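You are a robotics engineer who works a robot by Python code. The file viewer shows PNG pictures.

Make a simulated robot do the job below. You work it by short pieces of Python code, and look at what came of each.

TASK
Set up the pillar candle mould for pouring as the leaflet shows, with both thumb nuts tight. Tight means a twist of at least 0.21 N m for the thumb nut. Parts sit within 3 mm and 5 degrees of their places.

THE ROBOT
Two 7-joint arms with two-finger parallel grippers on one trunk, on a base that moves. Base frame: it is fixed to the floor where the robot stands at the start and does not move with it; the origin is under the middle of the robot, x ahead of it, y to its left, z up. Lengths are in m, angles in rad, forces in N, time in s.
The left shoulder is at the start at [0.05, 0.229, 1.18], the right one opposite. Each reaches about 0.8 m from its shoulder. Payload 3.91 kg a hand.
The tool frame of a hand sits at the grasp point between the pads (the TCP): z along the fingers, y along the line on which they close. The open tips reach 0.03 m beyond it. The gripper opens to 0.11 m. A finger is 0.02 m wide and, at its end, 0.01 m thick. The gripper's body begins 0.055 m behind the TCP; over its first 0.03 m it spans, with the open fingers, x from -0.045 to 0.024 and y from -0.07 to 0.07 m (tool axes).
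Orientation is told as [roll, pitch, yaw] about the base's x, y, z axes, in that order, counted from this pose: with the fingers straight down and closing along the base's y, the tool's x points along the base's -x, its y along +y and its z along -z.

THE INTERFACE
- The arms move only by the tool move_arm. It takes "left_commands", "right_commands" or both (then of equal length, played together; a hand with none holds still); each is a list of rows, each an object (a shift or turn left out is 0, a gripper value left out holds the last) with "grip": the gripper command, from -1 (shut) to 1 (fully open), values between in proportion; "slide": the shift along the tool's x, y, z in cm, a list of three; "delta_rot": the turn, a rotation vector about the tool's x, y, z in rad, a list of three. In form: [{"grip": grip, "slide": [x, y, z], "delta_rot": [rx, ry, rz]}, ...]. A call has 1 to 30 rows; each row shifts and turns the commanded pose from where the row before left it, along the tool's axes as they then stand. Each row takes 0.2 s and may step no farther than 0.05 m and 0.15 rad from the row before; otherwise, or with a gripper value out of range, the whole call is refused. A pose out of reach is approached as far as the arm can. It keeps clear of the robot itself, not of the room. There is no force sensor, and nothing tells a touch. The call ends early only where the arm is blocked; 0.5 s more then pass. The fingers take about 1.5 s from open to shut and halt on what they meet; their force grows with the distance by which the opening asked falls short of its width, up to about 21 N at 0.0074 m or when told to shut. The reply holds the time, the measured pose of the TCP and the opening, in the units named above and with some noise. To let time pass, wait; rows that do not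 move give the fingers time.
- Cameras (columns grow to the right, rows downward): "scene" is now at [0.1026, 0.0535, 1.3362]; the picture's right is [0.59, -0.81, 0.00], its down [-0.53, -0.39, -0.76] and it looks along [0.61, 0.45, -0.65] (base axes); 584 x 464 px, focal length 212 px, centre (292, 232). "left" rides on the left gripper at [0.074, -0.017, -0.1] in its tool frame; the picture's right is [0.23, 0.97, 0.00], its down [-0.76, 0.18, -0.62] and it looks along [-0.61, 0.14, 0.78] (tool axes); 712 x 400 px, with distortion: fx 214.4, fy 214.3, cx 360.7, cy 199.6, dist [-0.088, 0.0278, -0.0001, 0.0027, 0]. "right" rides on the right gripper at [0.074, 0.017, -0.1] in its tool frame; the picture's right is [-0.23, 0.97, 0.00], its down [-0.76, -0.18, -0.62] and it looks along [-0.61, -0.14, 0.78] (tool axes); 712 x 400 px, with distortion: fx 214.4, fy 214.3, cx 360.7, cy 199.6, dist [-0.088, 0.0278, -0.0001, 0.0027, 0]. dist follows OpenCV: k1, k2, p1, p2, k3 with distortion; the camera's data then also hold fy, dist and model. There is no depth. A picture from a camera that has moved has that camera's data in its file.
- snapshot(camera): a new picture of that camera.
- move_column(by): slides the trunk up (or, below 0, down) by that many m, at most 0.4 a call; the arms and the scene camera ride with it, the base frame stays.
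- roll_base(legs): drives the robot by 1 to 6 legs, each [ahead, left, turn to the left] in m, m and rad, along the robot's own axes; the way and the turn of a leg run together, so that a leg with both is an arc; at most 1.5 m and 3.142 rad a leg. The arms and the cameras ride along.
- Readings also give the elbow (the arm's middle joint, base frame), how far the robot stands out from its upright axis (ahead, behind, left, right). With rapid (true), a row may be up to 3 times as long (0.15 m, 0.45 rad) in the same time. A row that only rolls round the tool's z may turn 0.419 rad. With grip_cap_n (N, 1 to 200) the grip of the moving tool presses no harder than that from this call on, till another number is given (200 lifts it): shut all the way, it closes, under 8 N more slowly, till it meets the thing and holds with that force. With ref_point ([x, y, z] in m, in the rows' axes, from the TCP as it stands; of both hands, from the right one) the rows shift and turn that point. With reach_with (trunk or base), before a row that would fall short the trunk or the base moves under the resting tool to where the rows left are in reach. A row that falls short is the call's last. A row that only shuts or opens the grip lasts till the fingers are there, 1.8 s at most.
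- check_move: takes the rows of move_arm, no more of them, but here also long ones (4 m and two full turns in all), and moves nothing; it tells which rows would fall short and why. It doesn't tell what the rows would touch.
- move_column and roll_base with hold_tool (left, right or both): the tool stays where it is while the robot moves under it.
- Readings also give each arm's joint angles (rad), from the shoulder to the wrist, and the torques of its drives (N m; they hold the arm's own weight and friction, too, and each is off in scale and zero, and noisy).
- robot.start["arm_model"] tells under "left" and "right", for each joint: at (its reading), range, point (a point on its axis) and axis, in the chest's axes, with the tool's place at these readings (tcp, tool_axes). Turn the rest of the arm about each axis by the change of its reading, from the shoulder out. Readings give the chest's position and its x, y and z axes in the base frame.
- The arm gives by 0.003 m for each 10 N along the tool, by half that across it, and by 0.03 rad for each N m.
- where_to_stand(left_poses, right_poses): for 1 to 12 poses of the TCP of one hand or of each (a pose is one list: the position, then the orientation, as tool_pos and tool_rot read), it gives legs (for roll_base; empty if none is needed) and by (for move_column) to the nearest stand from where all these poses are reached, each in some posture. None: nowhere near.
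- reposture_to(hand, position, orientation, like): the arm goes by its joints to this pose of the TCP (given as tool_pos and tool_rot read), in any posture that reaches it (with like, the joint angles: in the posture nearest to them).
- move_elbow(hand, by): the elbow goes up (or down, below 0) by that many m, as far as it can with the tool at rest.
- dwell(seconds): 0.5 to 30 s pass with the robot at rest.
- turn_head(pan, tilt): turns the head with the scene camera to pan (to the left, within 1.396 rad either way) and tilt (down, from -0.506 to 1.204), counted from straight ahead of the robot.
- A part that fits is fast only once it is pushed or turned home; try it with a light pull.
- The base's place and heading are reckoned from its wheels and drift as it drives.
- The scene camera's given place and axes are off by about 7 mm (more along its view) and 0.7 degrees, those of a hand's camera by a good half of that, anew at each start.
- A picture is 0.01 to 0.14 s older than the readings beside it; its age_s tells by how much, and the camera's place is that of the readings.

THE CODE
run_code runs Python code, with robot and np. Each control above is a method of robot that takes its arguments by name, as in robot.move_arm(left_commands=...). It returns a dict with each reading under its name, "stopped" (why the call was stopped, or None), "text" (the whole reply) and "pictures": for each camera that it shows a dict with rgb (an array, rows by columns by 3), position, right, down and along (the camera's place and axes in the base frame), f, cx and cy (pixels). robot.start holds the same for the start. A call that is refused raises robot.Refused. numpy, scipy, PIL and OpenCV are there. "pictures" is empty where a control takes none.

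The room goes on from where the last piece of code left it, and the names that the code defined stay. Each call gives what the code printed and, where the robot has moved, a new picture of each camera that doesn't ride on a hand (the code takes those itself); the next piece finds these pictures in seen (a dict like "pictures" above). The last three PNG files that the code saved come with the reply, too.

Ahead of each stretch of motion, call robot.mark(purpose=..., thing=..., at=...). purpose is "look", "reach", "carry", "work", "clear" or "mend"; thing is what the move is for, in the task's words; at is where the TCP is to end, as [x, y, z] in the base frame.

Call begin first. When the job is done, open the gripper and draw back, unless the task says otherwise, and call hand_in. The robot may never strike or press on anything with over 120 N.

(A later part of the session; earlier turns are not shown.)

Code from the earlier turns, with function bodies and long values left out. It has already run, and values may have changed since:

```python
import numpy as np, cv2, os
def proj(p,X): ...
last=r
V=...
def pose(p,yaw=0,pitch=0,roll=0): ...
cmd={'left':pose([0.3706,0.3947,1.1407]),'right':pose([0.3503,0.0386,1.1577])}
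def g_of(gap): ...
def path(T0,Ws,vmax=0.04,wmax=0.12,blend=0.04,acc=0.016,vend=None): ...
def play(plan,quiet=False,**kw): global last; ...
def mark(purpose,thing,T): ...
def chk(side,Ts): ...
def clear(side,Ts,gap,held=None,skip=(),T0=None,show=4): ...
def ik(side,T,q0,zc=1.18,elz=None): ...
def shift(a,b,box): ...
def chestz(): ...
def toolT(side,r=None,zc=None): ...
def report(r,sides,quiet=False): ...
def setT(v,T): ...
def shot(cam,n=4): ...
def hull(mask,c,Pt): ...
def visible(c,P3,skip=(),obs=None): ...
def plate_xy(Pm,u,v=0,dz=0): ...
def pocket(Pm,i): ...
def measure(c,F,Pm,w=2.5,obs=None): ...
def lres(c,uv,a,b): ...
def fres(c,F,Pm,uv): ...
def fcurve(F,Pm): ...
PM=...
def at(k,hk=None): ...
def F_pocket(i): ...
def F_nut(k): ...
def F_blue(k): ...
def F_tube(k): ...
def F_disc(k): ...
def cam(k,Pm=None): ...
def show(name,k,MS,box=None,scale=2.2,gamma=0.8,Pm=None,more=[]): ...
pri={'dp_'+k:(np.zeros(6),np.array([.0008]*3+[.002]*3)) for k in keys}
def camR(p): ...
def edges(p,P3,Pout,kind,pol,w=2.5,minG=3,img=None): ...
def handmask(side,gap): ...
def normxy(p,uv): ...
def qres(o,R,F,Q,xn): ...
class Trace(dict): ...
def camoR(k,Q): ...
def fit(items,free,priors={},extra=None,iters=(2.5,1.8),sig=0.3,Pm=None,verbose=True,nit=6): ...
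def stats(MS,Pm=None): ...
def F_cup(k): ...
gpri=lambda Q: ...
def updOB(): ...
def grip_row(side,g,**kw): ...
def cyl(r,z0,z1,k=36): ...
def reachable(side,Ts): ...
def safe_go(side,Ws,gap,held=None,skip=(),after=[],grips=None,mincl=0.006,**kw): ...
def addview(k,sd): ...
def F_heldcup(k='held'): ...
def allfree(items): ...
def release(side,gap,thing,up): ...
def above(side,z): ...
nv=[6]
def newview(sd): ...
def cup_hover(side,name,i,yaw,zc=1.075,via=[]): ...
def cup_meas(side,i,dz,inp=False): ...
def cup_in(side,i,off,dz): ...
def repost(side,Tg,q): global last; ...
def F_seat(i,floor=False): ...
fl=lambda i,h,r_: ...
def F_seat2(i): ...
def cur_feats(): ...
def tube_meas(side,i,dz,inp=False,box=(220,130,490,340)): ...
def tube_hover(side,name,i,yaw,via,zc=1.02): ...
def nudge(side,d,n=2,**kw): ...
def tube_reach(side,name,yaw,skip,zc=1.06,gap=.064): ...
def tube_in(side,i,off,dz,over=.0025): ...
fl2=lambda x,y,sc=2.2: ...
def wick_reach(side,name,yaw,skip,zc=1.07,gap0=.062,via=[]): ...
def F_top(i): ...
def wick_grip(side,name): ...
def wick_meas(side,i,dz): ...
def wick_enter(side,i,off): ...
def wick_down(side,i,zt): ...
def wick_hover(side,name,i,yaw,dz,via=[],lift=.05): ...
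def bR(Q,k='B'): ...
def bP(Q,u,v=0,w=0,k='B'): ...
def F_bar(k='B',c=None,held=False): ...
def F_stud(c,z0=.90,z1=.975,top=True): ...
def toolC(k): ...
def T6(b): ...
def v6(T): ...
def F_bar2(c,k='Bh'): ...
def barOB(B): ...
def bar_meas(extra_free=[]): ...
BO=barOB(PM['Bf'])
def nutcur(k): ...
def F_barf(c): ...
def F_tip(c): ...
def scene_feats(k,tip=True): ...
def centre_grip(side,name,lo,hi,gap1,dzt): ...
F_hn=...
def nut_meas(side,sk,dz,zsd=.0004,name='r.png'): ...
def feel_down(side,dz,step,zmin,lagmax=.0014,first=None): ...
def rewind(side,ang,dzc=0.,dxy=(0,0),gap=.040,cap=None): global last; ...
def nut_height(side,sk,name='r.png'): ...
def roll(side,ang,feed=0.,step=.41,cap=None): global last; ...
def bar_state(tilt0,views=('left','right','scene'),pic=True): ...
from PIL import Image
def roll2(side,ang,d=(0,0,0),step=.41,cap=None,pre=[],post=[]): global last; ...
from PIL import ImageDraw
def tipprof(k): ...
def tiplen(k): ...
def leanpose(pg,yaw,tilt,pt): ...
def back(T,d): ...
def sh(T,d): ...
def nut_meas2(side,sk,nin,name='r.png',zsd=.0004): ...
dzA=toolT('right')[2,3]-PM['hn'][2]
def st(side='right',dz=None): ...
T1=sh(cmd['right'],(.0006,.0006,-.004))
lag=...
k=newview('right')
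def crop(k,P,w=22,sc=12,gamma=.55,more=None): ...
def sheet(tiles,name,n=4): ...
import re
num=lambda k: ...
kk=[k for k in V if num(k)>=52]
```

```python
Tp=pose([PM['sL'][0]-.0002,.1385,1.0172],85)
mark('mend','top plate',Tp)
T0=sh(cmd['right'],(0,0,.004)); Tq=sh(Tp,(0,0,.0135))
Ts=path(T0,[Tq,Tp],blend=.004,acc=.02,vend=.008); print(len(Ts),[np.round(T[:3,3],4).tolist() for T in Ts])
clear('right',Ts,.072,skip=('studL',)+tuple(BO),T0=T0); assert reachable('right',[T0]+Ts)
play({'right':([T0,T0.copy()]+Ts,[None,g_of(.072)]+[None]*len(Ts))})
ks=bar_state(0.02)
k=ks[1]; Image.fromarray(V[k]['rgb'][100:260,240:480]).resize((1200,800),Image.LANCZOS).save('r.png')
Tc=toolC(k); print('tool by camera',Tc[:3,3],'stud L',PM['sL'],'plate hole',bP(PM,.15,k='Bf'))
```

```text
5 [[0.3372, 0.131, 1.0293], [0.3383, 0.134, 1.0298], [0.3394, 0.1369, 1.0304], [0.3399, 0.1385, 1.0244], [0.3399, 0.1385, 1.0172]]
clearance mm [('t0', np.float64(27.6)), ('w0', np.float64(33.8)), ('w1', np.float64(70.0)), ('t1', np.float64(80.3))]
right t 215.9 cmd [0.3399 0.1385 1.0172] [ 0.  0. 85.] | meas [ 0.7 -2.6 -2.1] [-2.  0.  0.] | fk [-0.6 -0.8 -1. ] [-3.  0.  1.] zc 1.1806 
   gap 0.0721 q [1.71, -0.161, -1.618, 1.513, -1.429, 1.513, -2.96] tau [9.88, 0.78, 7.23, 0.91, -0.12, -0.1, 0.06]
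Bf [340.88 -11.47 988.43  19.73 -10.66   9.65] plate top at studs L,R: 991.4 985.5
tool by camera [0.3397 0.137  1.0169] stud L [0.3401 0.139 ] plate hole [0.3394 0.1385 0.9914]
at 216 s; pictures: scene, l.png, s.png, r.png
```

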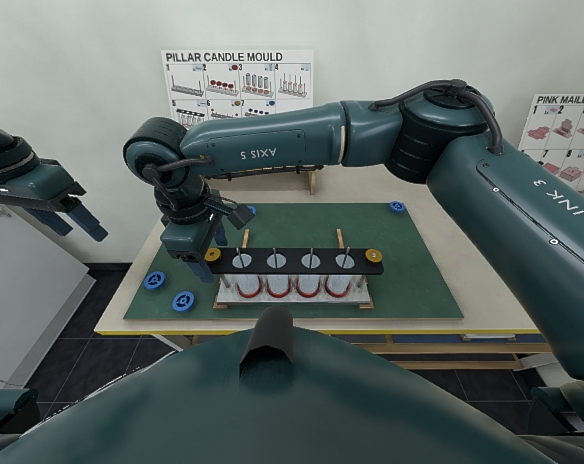

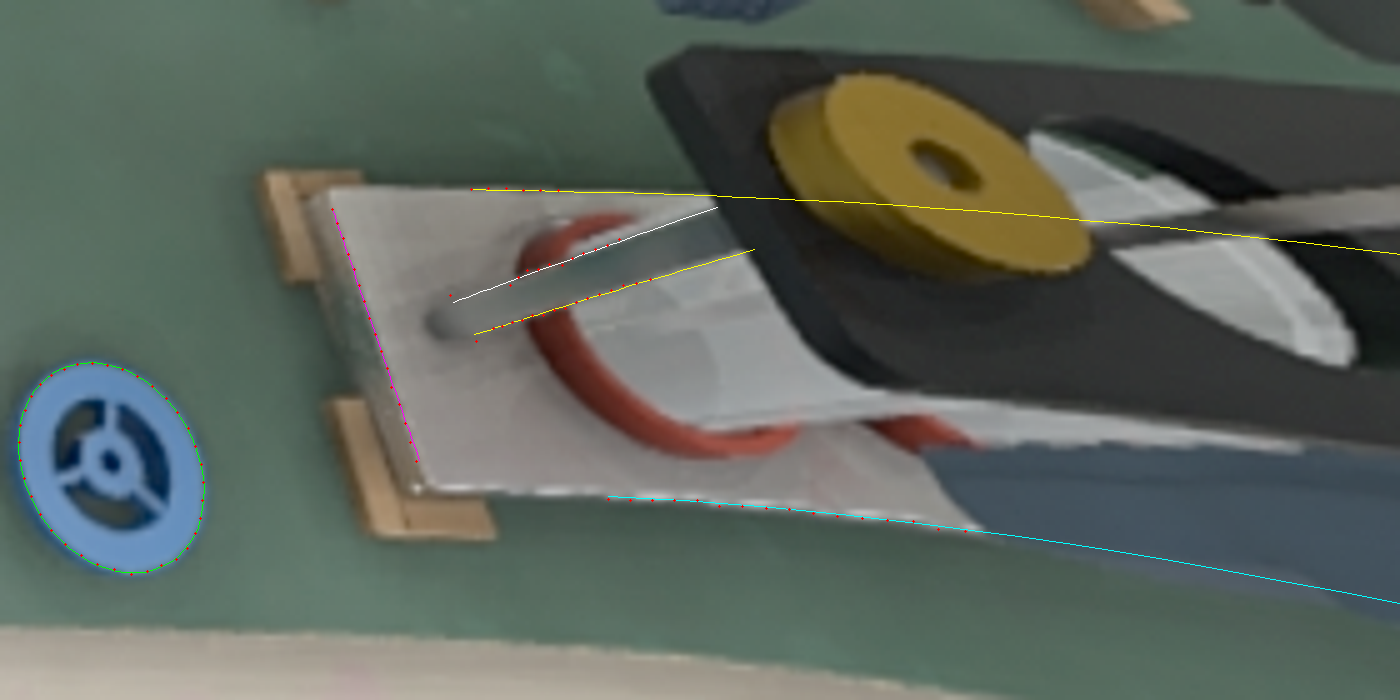

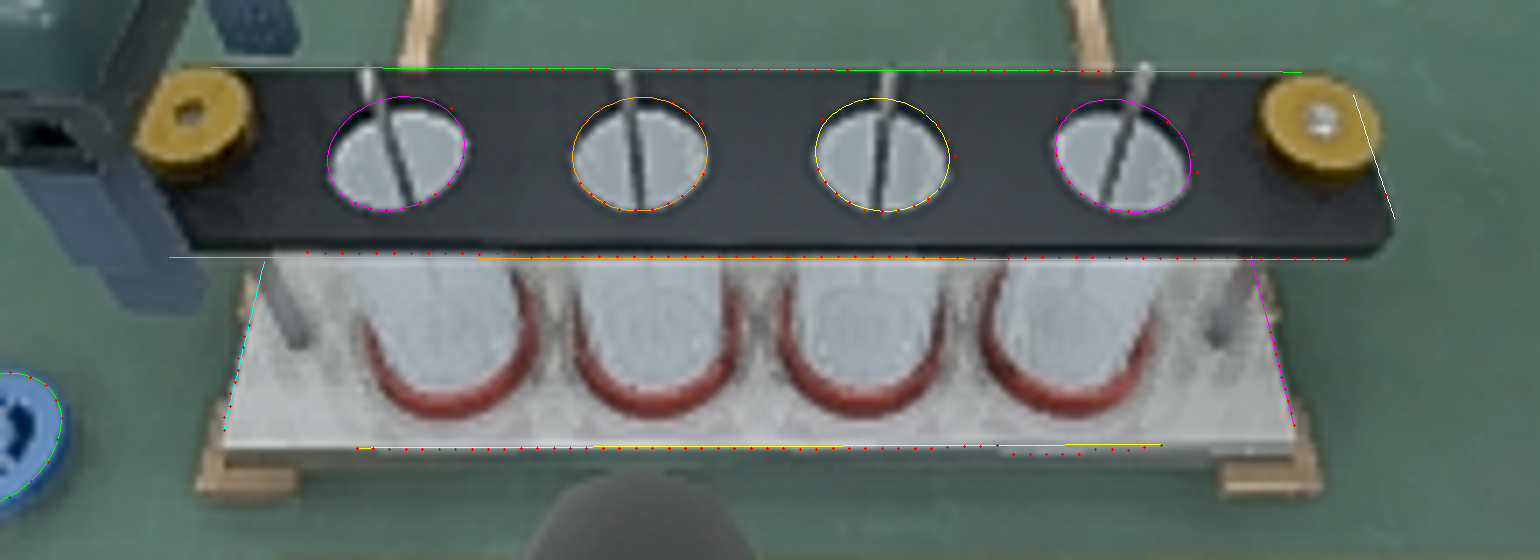

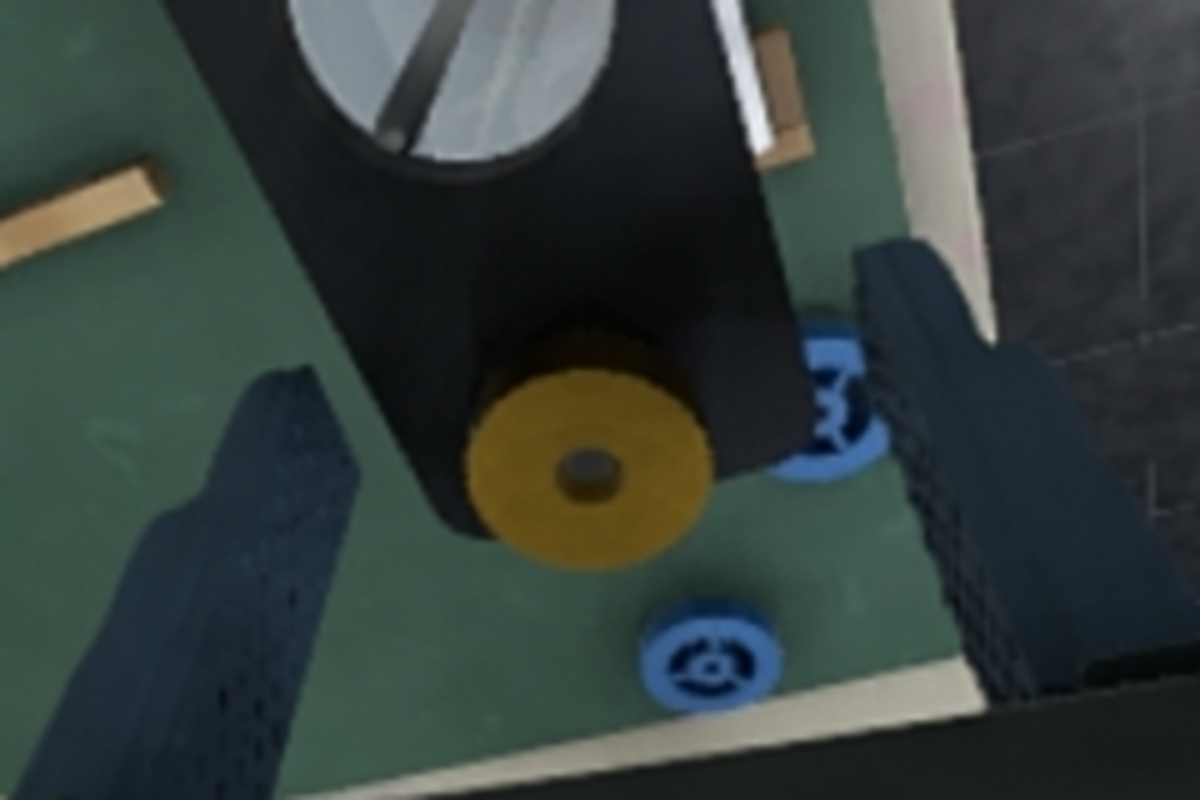

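```python
kR=ks[1]; kL=ks[0]; kS=ks[2]
PM['hn']=np.array([*PM['sL'],.9933])
for k in (kR,kL):
    V[k]['OB']={a:b for a,b in V[k]['OB'].items() if a not in('hright','nright')}; V[k]['OB']['held']=(*PM['sL'],.0155,.992,1.0075)
V[kL]['OB']['fing']=(.299,.135,.013,.985,1.06)
B0=np.array([.3408,-.0115,.9886,.0235,0,.007]); PM['Bf']=B0.copy()
pr={'dp_'+k:pri['dp_'+k] for k in ks}; pr['Bf']=(B0,np.array([.001,.001,.002,.01,.005,.005])); pr['hn']=(PM['hn'].copy(),np.array([.002,.002,.002]))
MS=fit([(kR,scene_feats(kR,False)+F_hn),(kL,scene_feats(kL,False)+F_hn[:1]),(kS,scene_feats(kS,False))],list(pr),pr,iters=(2.5,1.8,1.5))
Tc=toolC(kR); print('tool',Tc[:3,3]*1e3,'nut',PM['hn']*1e3,'hole',bP(PM,.1499,k='Bf')*1e3,'right hole',bP(PM,-.1499,k='Bf')*1e3,PM['sR']*1e3)
show('r.png',kR,MS,(230,130,480,330),5.5,.7); show('l.png',kL,MS,(432,245,712,385),5,.7)
```

```text
dp_L96 [-0.76 -0.02 -0.04 -0.42 -1.17 -0.18] +- [0.33 0.42 0.39 1.35 1.04 0.76]
dp_R97 [ 0.6  -0.89  0.9  -0.16  2.64  0.85] +- [0.18 0.28 0.22 1.03 0.72 0.62]
dp_S98 [-0.12 -0.15 -0.12 -0.27 -0.42  0.64] +- [0.42 0.48 0.38 0.8  0.95 0.73]
Bf [341.03 -11.73 988.44  23.93  -2.42  11.62] +- [0.18 0.16 0.29 1.92 3.62 1.28]
hn [340.38 139.41 994.16] +- [0.12 0.18 0.2 ]
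tool [ 339.6708  136.8319 1016.9862] nut [340.3809 139.4092 994.1611] hole [339.2835 138.1144 992.0271] right hole [ 342.7756 -161.5795  984.8586] [ 341.7353 -160.49  ]
at 216 s; pictures: r.png, l.png
```

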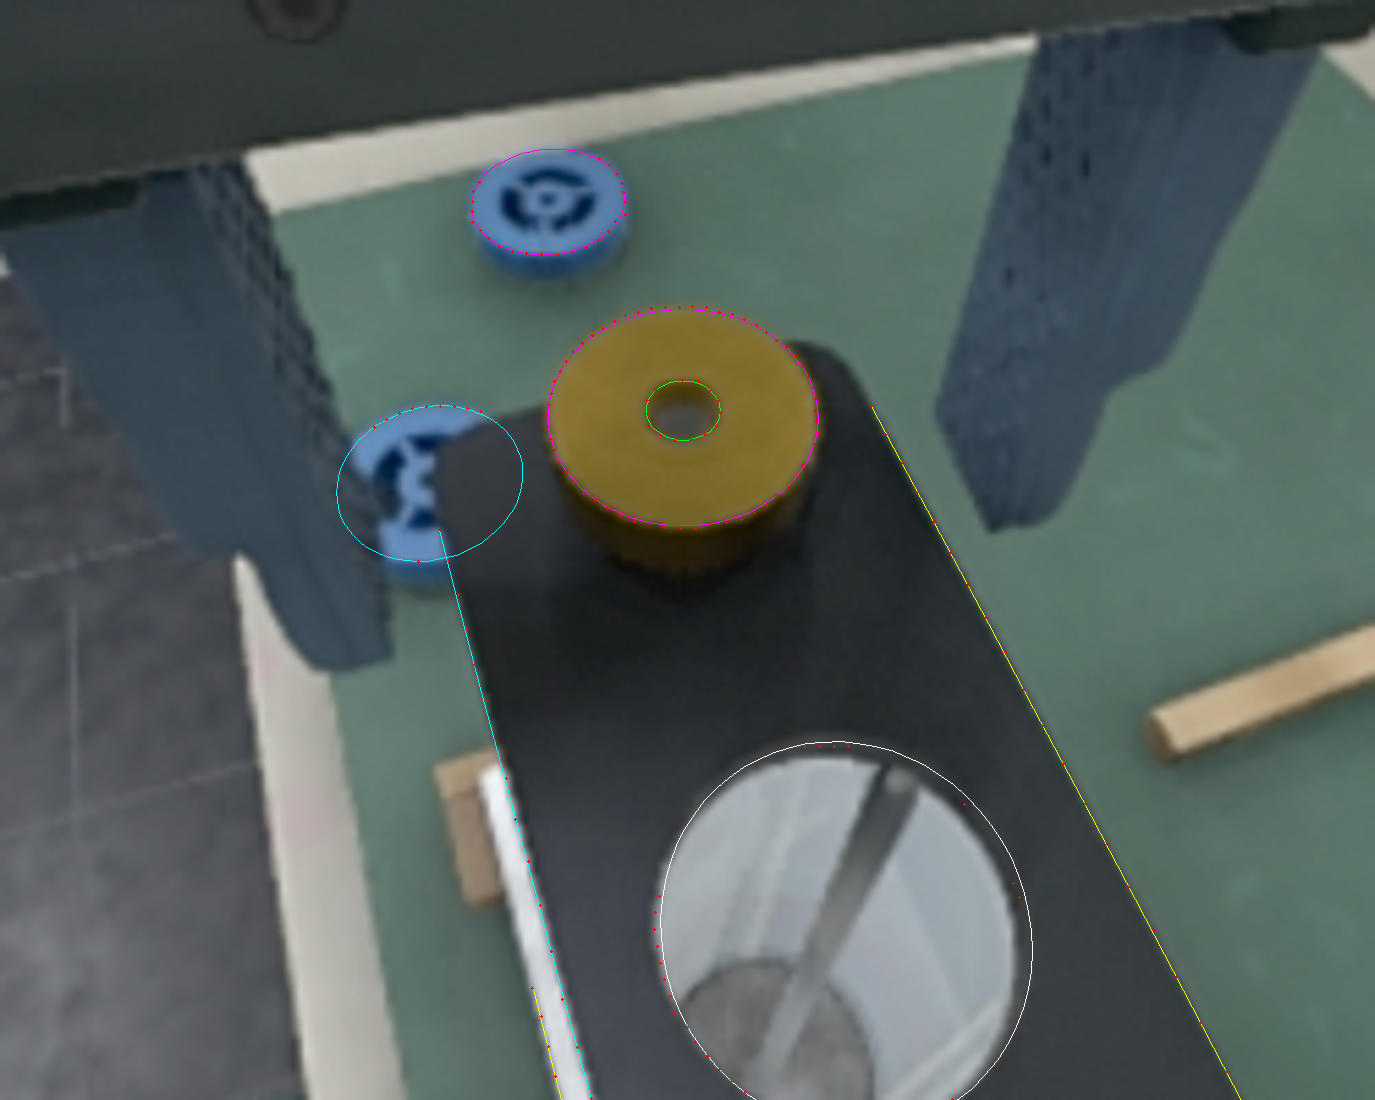

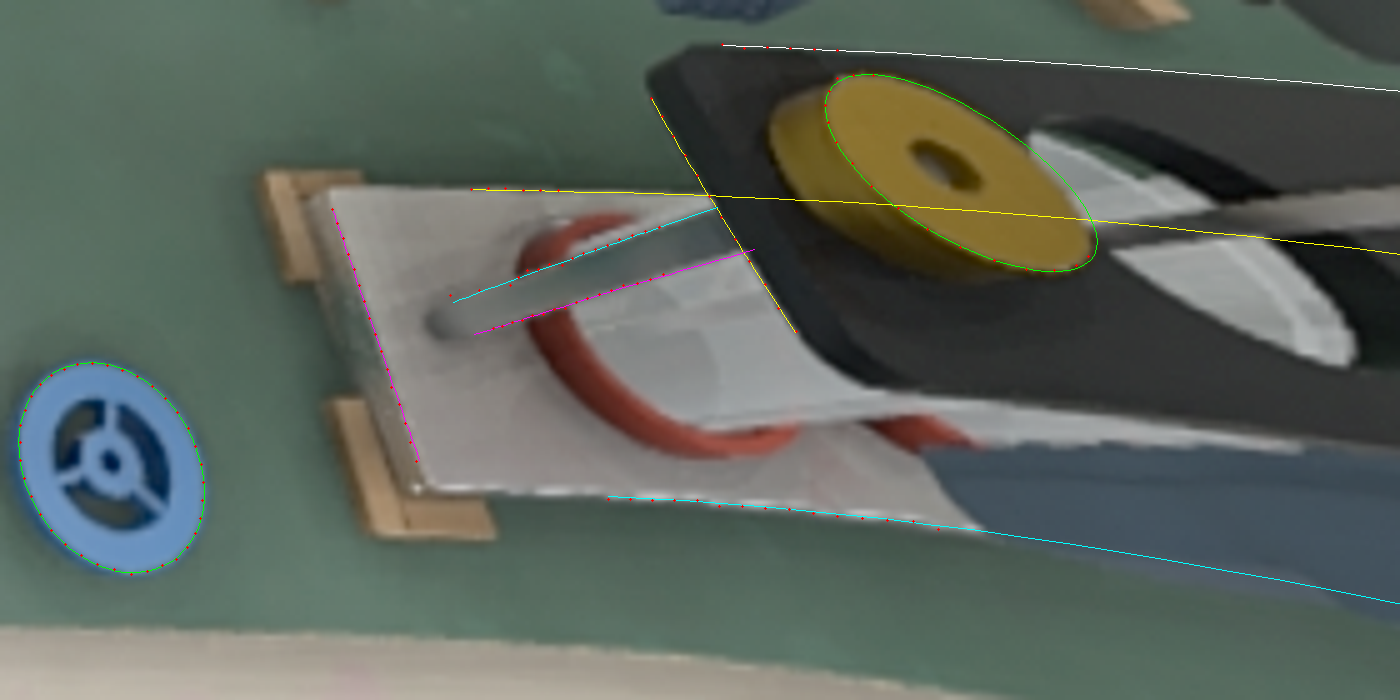

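```python
mark('mend','top plate',sh(cmd['right'],(.0007,.0015,-.006)))
T1=sh(cmd['right'],(.0007,0,-.0005)); T2=sh(T1,(0,.0015,.0004))
play({'right':([T1,T1.copy(),T2],[g_of(.064),-1,None])})
def plate_nut(tilt0,zn0,pic=True,sk='sL',side='right'):
    ks=[]
    for cm in ('left','right','scene'): nv[0]+=1; ks.append(addview(cm[0].upper()+str(nv[0]),cm))
    kL,kR,kS=ks; T=toolT(side); PM['hn']=np.array([*PM[sk],zn0]); g=last[side+'_finger_gap']/2+.006
    for k in ks:
        V[k]['OB']['held']=(*PM[sk],.0155,zn0-.001,zn0+.014)
        if V[k]['cam']!=side:
            for s_ in(1,-1): p=T[:3,3]+T[:3,1]*g*s_; V[k]['OB']['f%d'%s_]=(p[0],p[1],.013,T[2,3]-.03,T[2,3]+.05)
            V[k]['OB']['bh']=(T[0,3],T[1,3],.075,T[2,3]+.05,T[2,3]+.25)
    B0=PM['Blevel'].copy(); B0[3]=tilt0; B0[2]+=tilt0*.115; B0[5]=.007; PM['Bf']=B0.copy()
    pr={'dp_'+k:pri['dp_'+k] for k in ks}; pr['Bf']=(B0,np.array([.001,.001,.003,.02,.005,.005])); pr['hn']=(PM['hn'].copy(),np.array([.001,.001,.003]))
    MS=fit([(kR,scene_feats(kR,False)+(F_hn if side=='right' else [])),(kL,scene_feats(kL,False)+(F_hn[:1] if sk=='sL' else [])),(kS,scene_feats(kS,False))],list(pr),pr,iters=(3.5,2.5,1.8,1.5),verbose=False)
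    Tc=toolC(kR if side=='right' else kL); print('Bf',(PM['Bf']*1e3).round(2),'\ntool',(Tc[:3,3]*1e3).round(1),'nut',(PM['hn']*1e3).round(2),'L hole',(bP(PM,.1499,k='Bf')*1e3).round(1),'R hole',(bP(PM,-.1499,k='Bf')*1e3).round(1))
    if pic: show('r.png',kR,MS,(230,130,480,330),5,.7); show('l.png',kL,MS,(432,245,712,385),5,.7); show('s.png',kS,MS,(185,238,405,318),6,.7)
    return ks
ks=plate_nut(.018,.9935)
```

```text
right t 217.4 cmd [0.3406 0.14   1.0171] [ 0.  0. 85.] | meas [ 1.2 -0.6 -2. ] [-5. -2.  9.] | fk [ 0.1 -1.4 -1.8] [-6. -2.  6.] zc 1.1805 
   gap 0.0574 q [1.709, -0.166, -1.62, 1.504, -1.431, 1.515, -2.969] tau [10.61, -0.19, 8.11, 0.52, 0.2, -0.31, 0.42]
Bf [341.1   -9.99 987.82  16.48  -2.41   3.08] 
tool [ 340.3  138.3 1016.1] nut [340.33 139.52 992.71] L hole [340.6 139.9 990.3] R hole [ 341.6 -159.9  985.3]
at 217 s; pictures: scene, r.png, l.png, s.png
```

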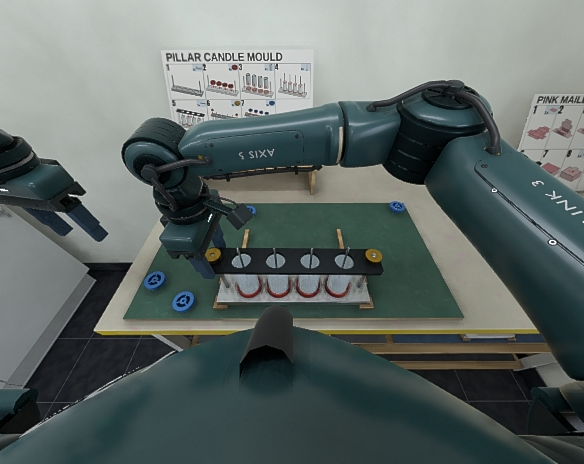

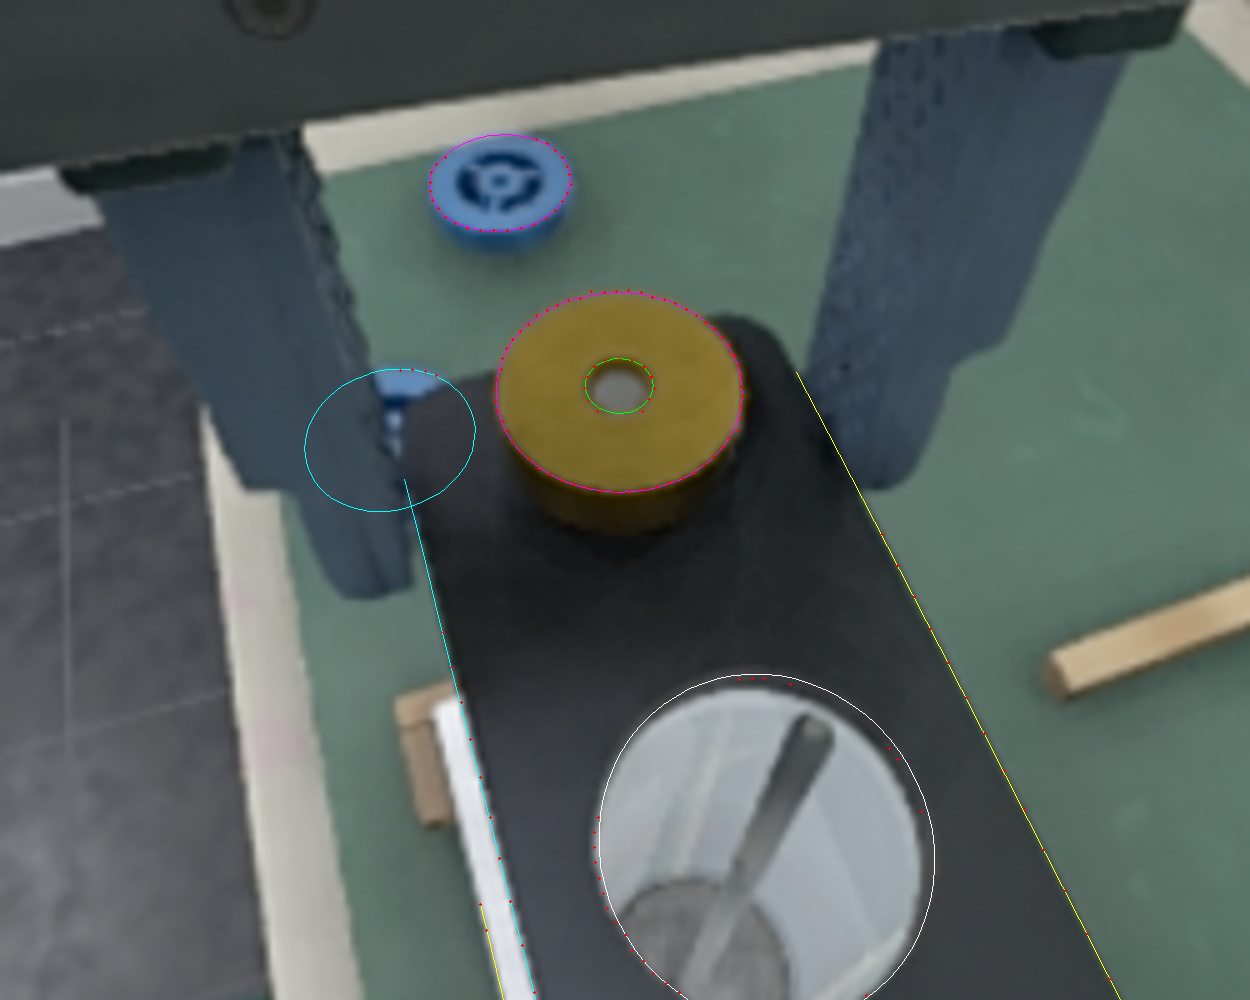

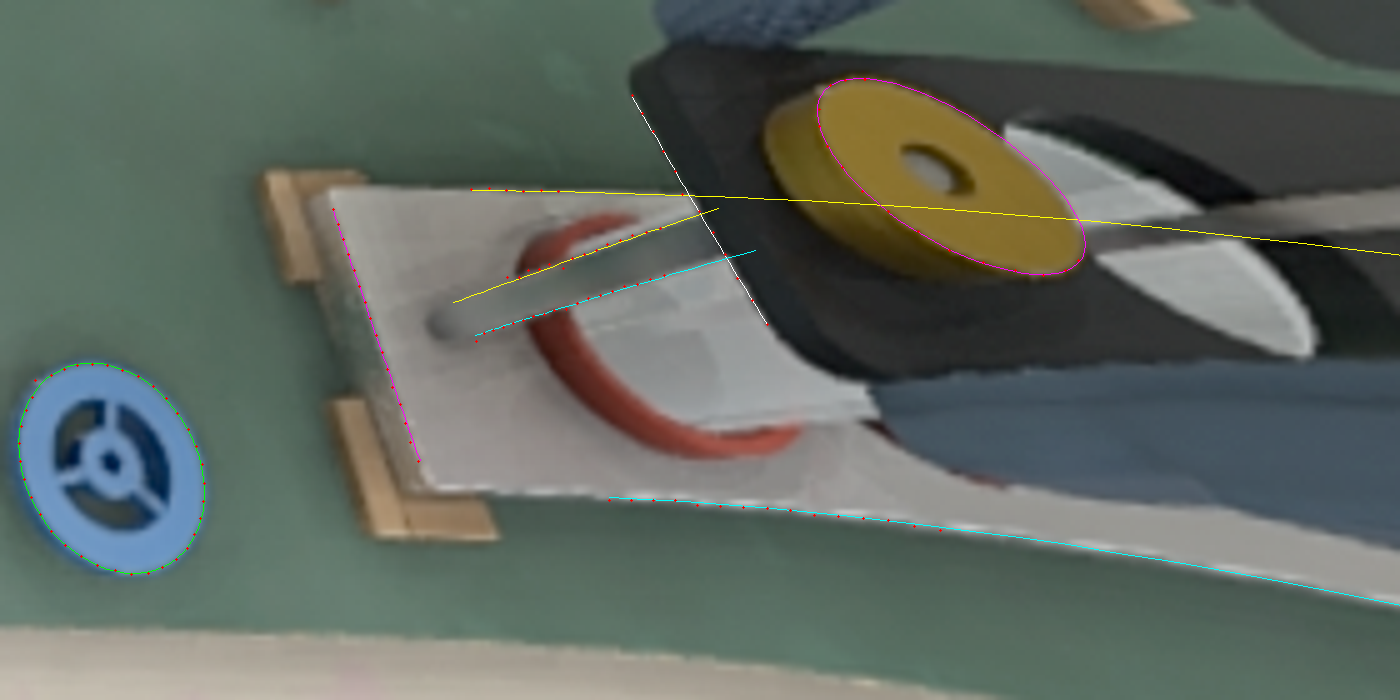

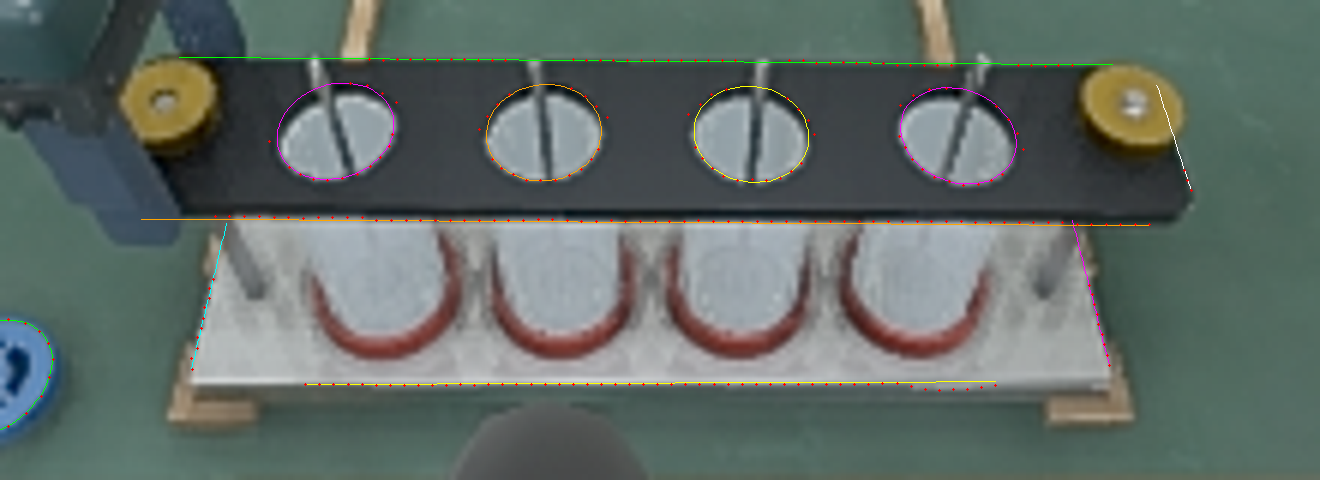

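```python
mark('mend','top plate',sh(cmd['right'],(-.0002,-.0005,-.0055)))
nudge('right',(-.0002,-.0005,-.0055),3)
ks=plate_nut(.002,.9927)
```

```text
right t 218.4 cmd [0.3404 0.1395 1.0116] [ 0.  0. 85.] | meas [ 1.1 -1.2  0.6] [-5. -4.  9.] | fk [-0.4 -0.6 -0.6] [-4. -2. 10.] zc 1.1806 
   gap 0.0573 q [1.702, -0.166, -1.627, 1.508, -1.438, 1.506, -2.969] tau [9.99, -0.15, 7.52, 0.91, 0.29, -0.1, 0.45]
Bf [341.22 -10.07 985.69   1.02   0.13   2.97] 
tool [ 340.4  138.2 1011.8] nut [340.34 139.43 992.69] L hole [340.8 139.8 985.8] R hole [ 341.7 -160.   985.5]
at 218 s; pictures: scene, r.png, l.png, s.png
```

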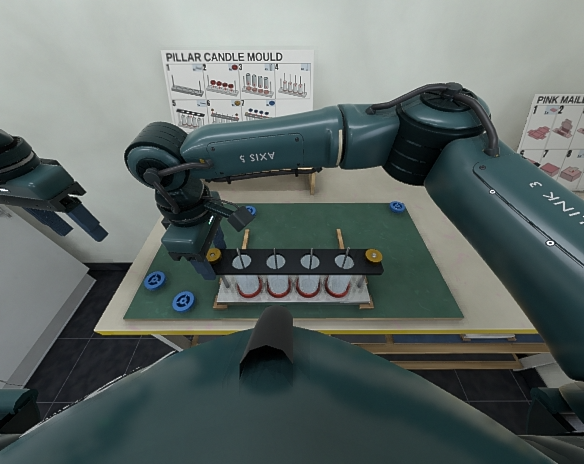

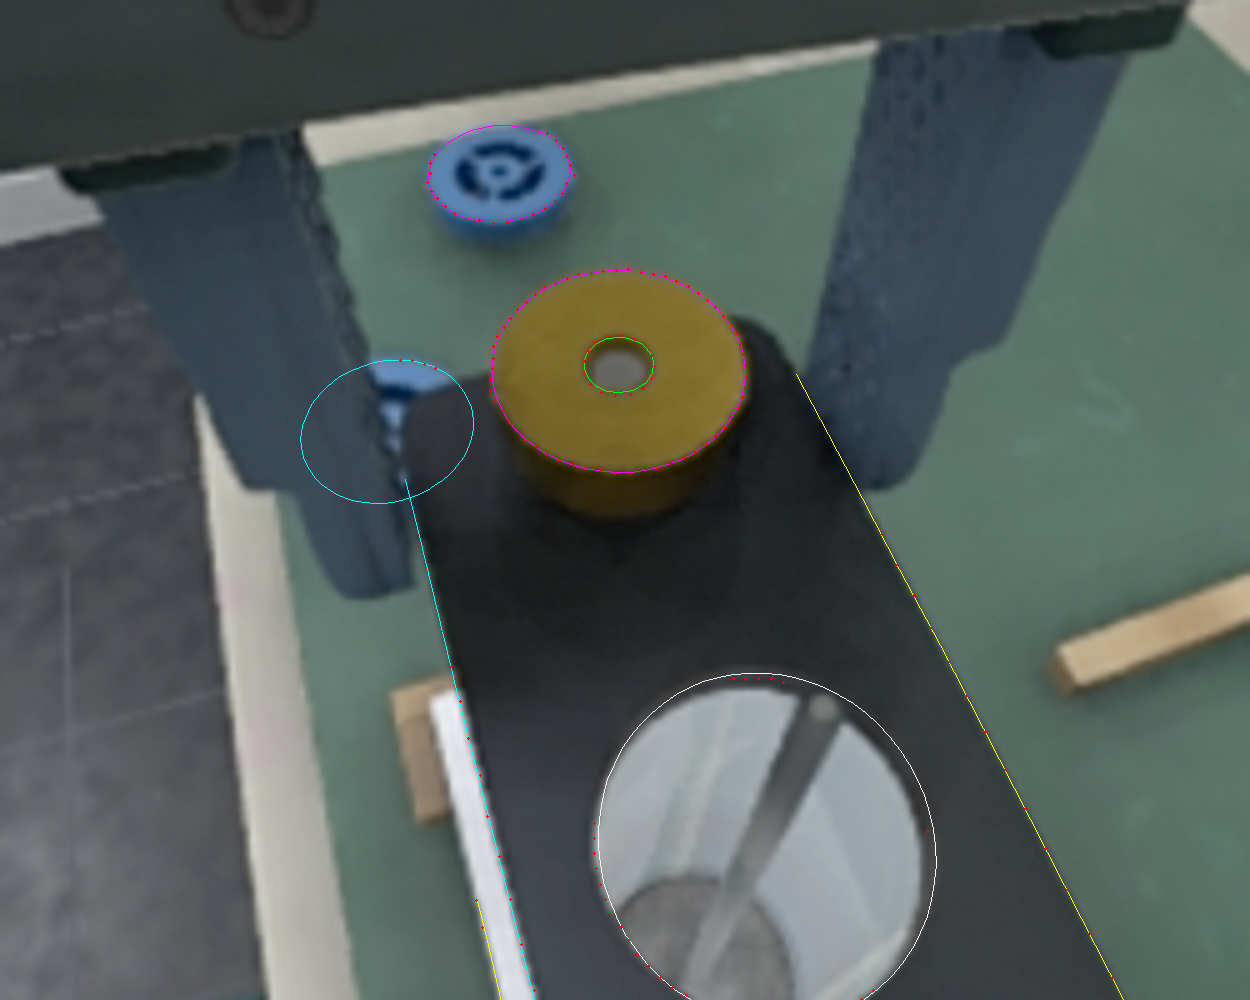

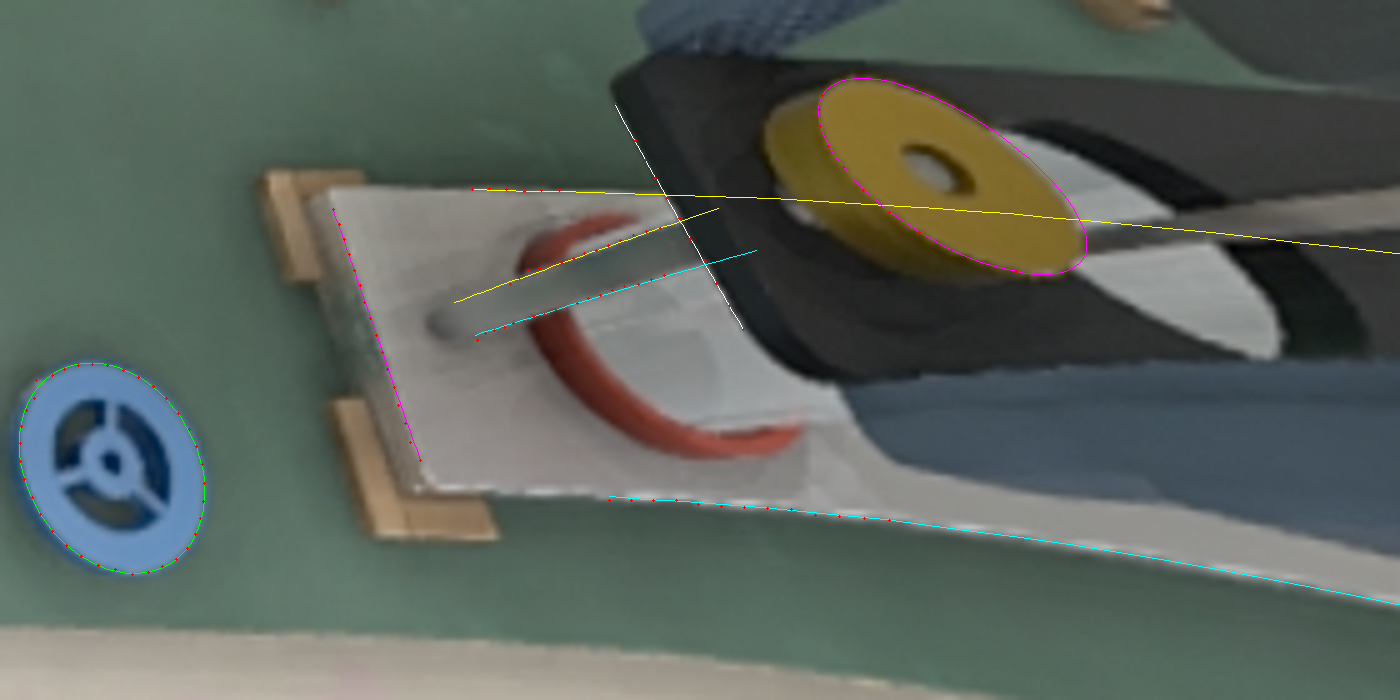

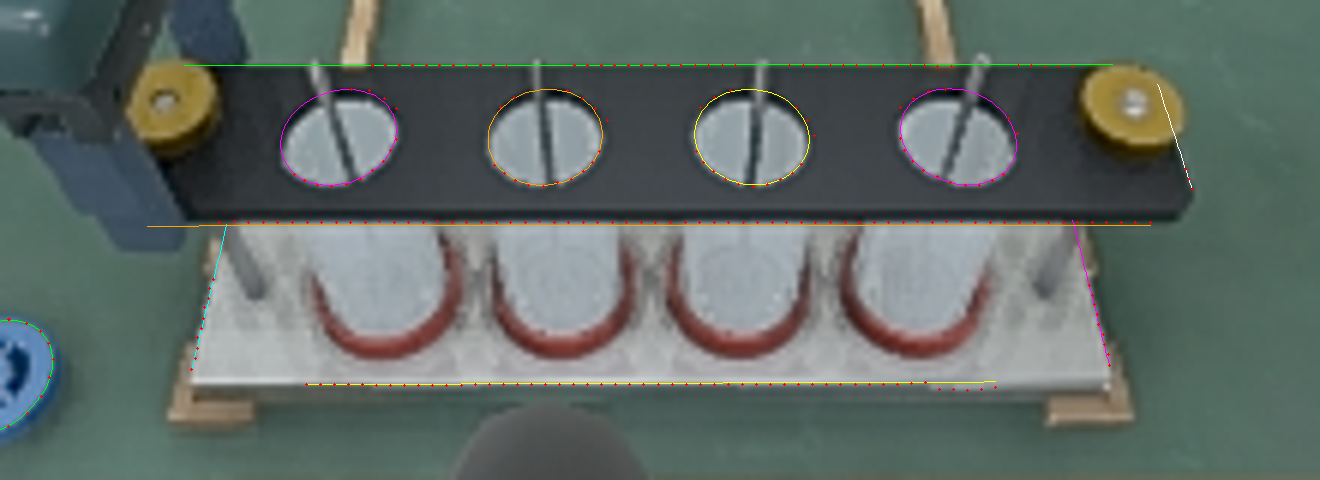

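```python
PM['Blevel']=PM['Bf'].copy(); PM['Blevel'][3]=0
Tn=cmd['right'].copy(); Tn[:3,3]=[.34035,.1406,1.0265]
release('right',.064,'top plate',1.0265)
mark('reach','thumb nut',Tn)
play({'right':([sh(Tn,(0,0,-.005)),Tn,Tn.copy()],[None,g_of(.05),-1])})
assert .026<last['right_finger_gap']<.033
mark('work','thumb nut',sh(Tn,(0,0,-.005)))
roll2('right',5.85,(0,0,-.0012))
ks=plate_nut(0,.9916)
```

```text
right t 220.5 cmd [0.3403 0.1406 1.0265] [ 0.  0. 85.] | meas [-1.  -1.8  0.1] [ 5. -4.  0.] | fk [-0.2 -1.8 -0.1] [ 4. -4. -1.] zc 1.1806 
   gap 0.0284 q [1.724, -0.159, -1.599, 1.511, -1.421, 1.524, -2.96] tau [10.21, 0.18, 7.32, 0.9, 0.12, -0.07, 0.02]
t 224.0 q7 2.634 z 1.0244 err mm [-0.4 -1.4 -0.9] mrad [ 1. -0.  3.] gap 0.0272 tau [8.97, 4.2, 4.95, -1.96, 0.09, -0.01, 0.07] 
Bf [341.04 -10.01 985.96   0.67   1.49   1.69] 
tool [ 340.7  138.2 1025.1] nut [340.47 139.42 991.49] L hole [340.8 139.9 986.1] R hole [ 341.3 -159.9  985.9]
at 224 s; pictures: scene, r.png, l.png, s.png
```

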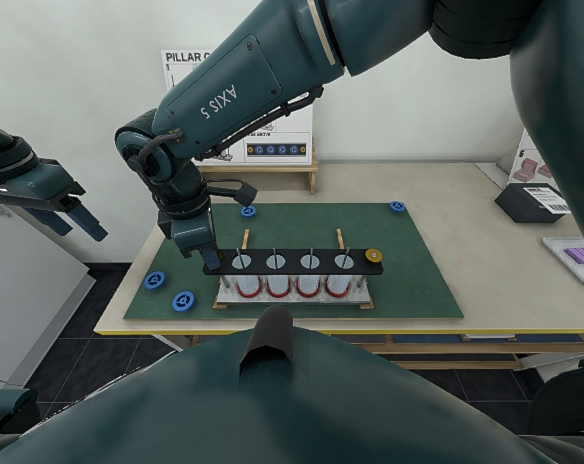

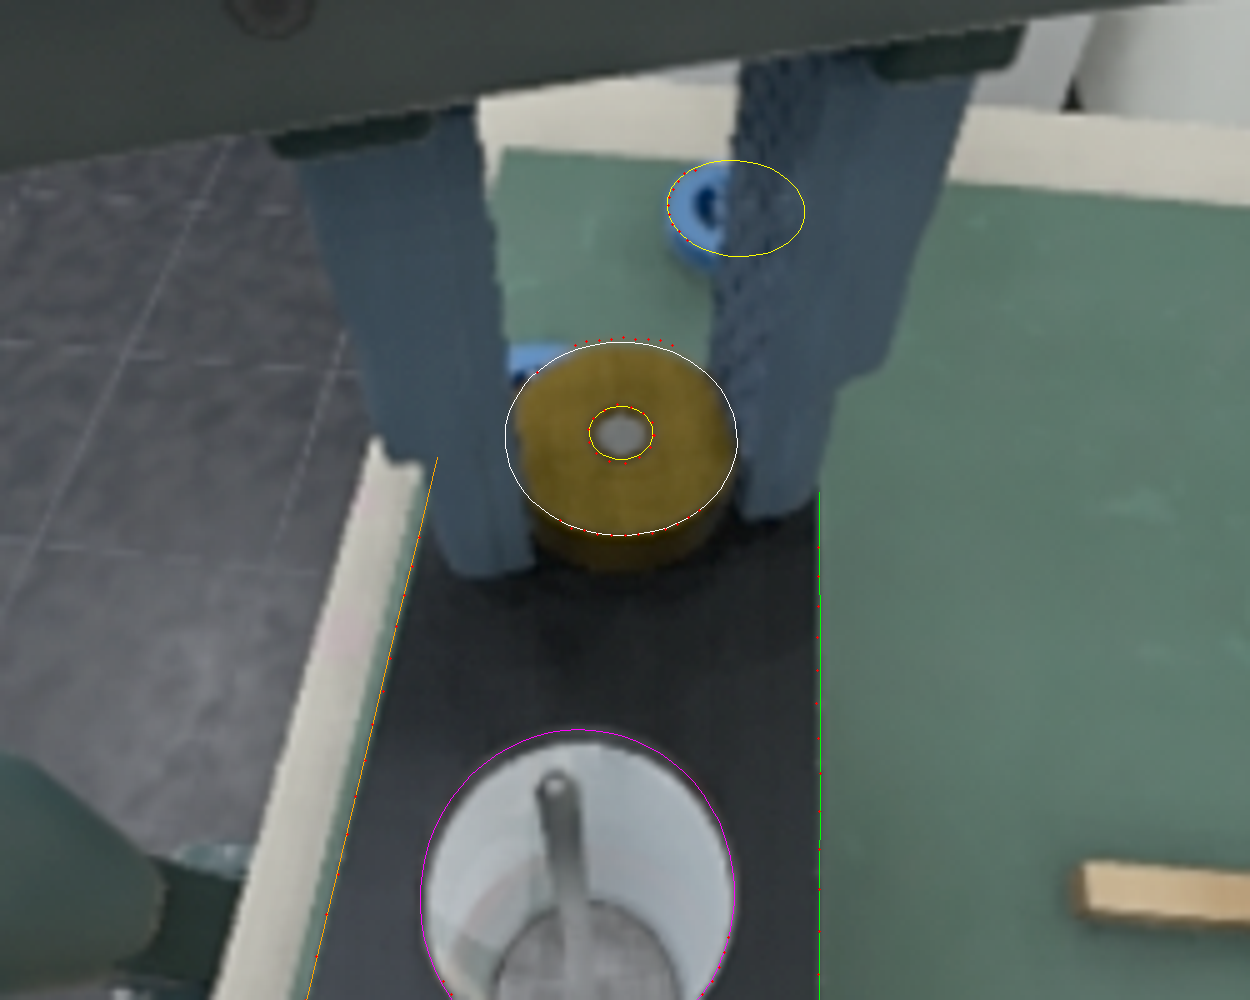

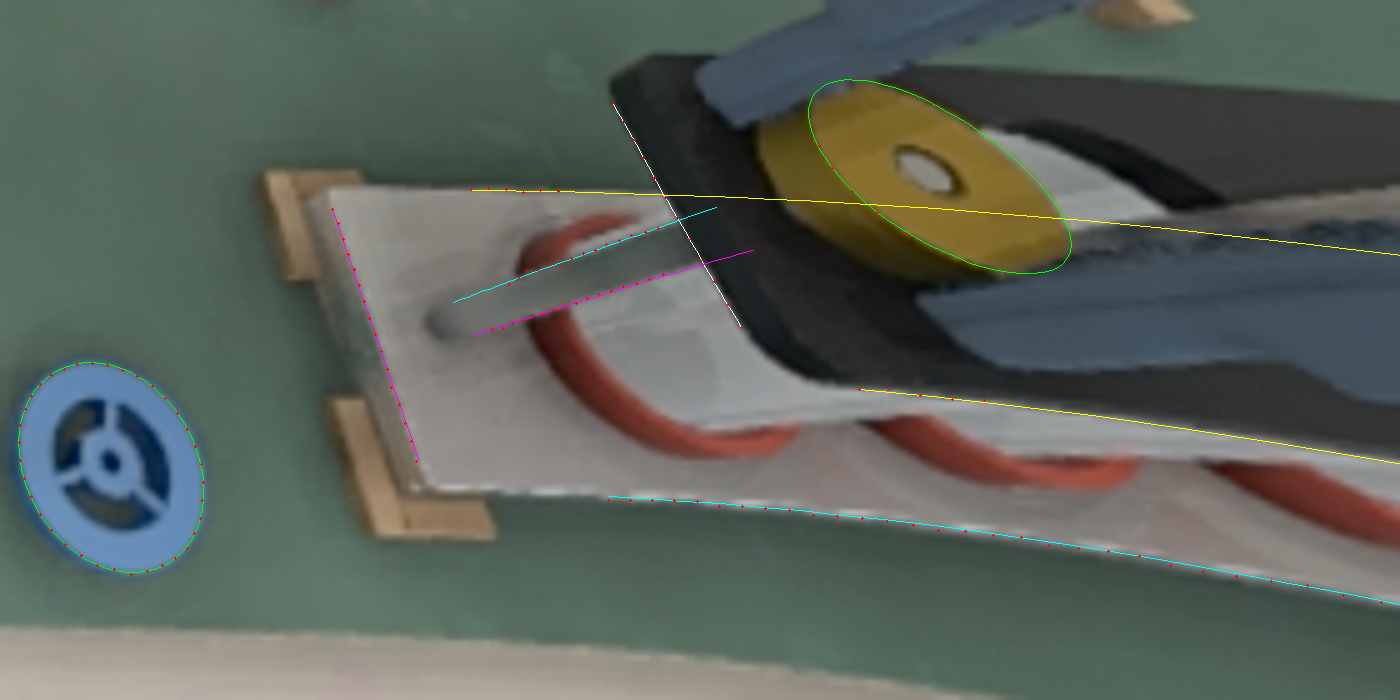

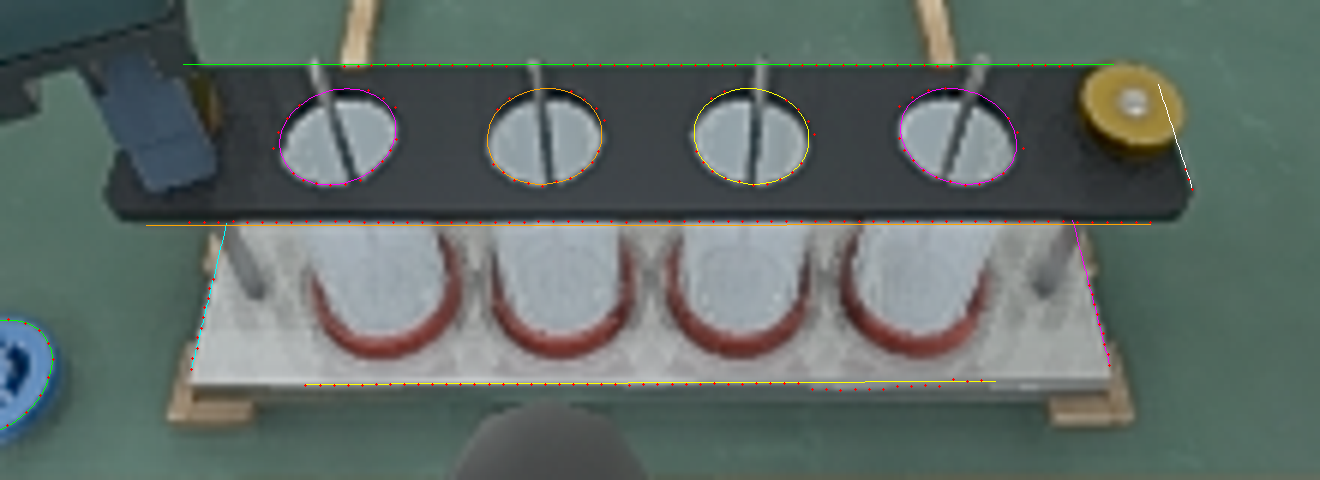

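```python
mark('work','thumb nut',sh(cmd['right'],(0,0,-.0022)))
rewind('right',5.4); roll2('right',5.58,(0,0,-.0011))
assert abs(last['right_joint torques'][6])<.2
rewind('right',last['right_joint angles'][6]+2.77); roll2('right',5.58,(0,0,-.0011))
ks=plate_nut(0,.9893)
```

```text
regrip t 228.1 q7 -2.52 z 1.0255 err mm [ 0.3 -1.2  0.2] gap 0.0273 tau [10.64, 0.01, 7.26, 0.46, -0.02, -0.04, 0.07] 
t 232.0 q7 2.817 z 1.0245 err mm [-0.4 -1.1  0.3] mrad [-1. -1.  3.] gap 0.0272 tau [8.95, 4.15, 4.77, -1.92, 0.13, 0.02, 0.08] 
 regrip t 236.1 q7 -2.531 z 1.0237 err mm [-0.3 -0.9 -0.5] gap 0.0283 tau [10.55, 0.98, 7.42, 0.61, 0.01, -0.05, 0.07] 
t 239.6 q7 2.815 z 1.0228 err mm [-0.5 -1.  -0.3] mrad [ 0. -3.  1.] gap 0.0274 tau [9.08, 4.16, 4.8, -1.86, 0.05, 0.1, 0.06] 
Bf [341.06 -10.02 985.92   0.81   0.94   0.8 ] 
tool [ 340.6  138.5 1023.4] nut [340.4  139.48 989.43] L hole [340.9 139.9 986. ] R hole [ 341.2 -159.9  985.8]
at 240 s; pictures: scene, r.png, l.png, s.png
```

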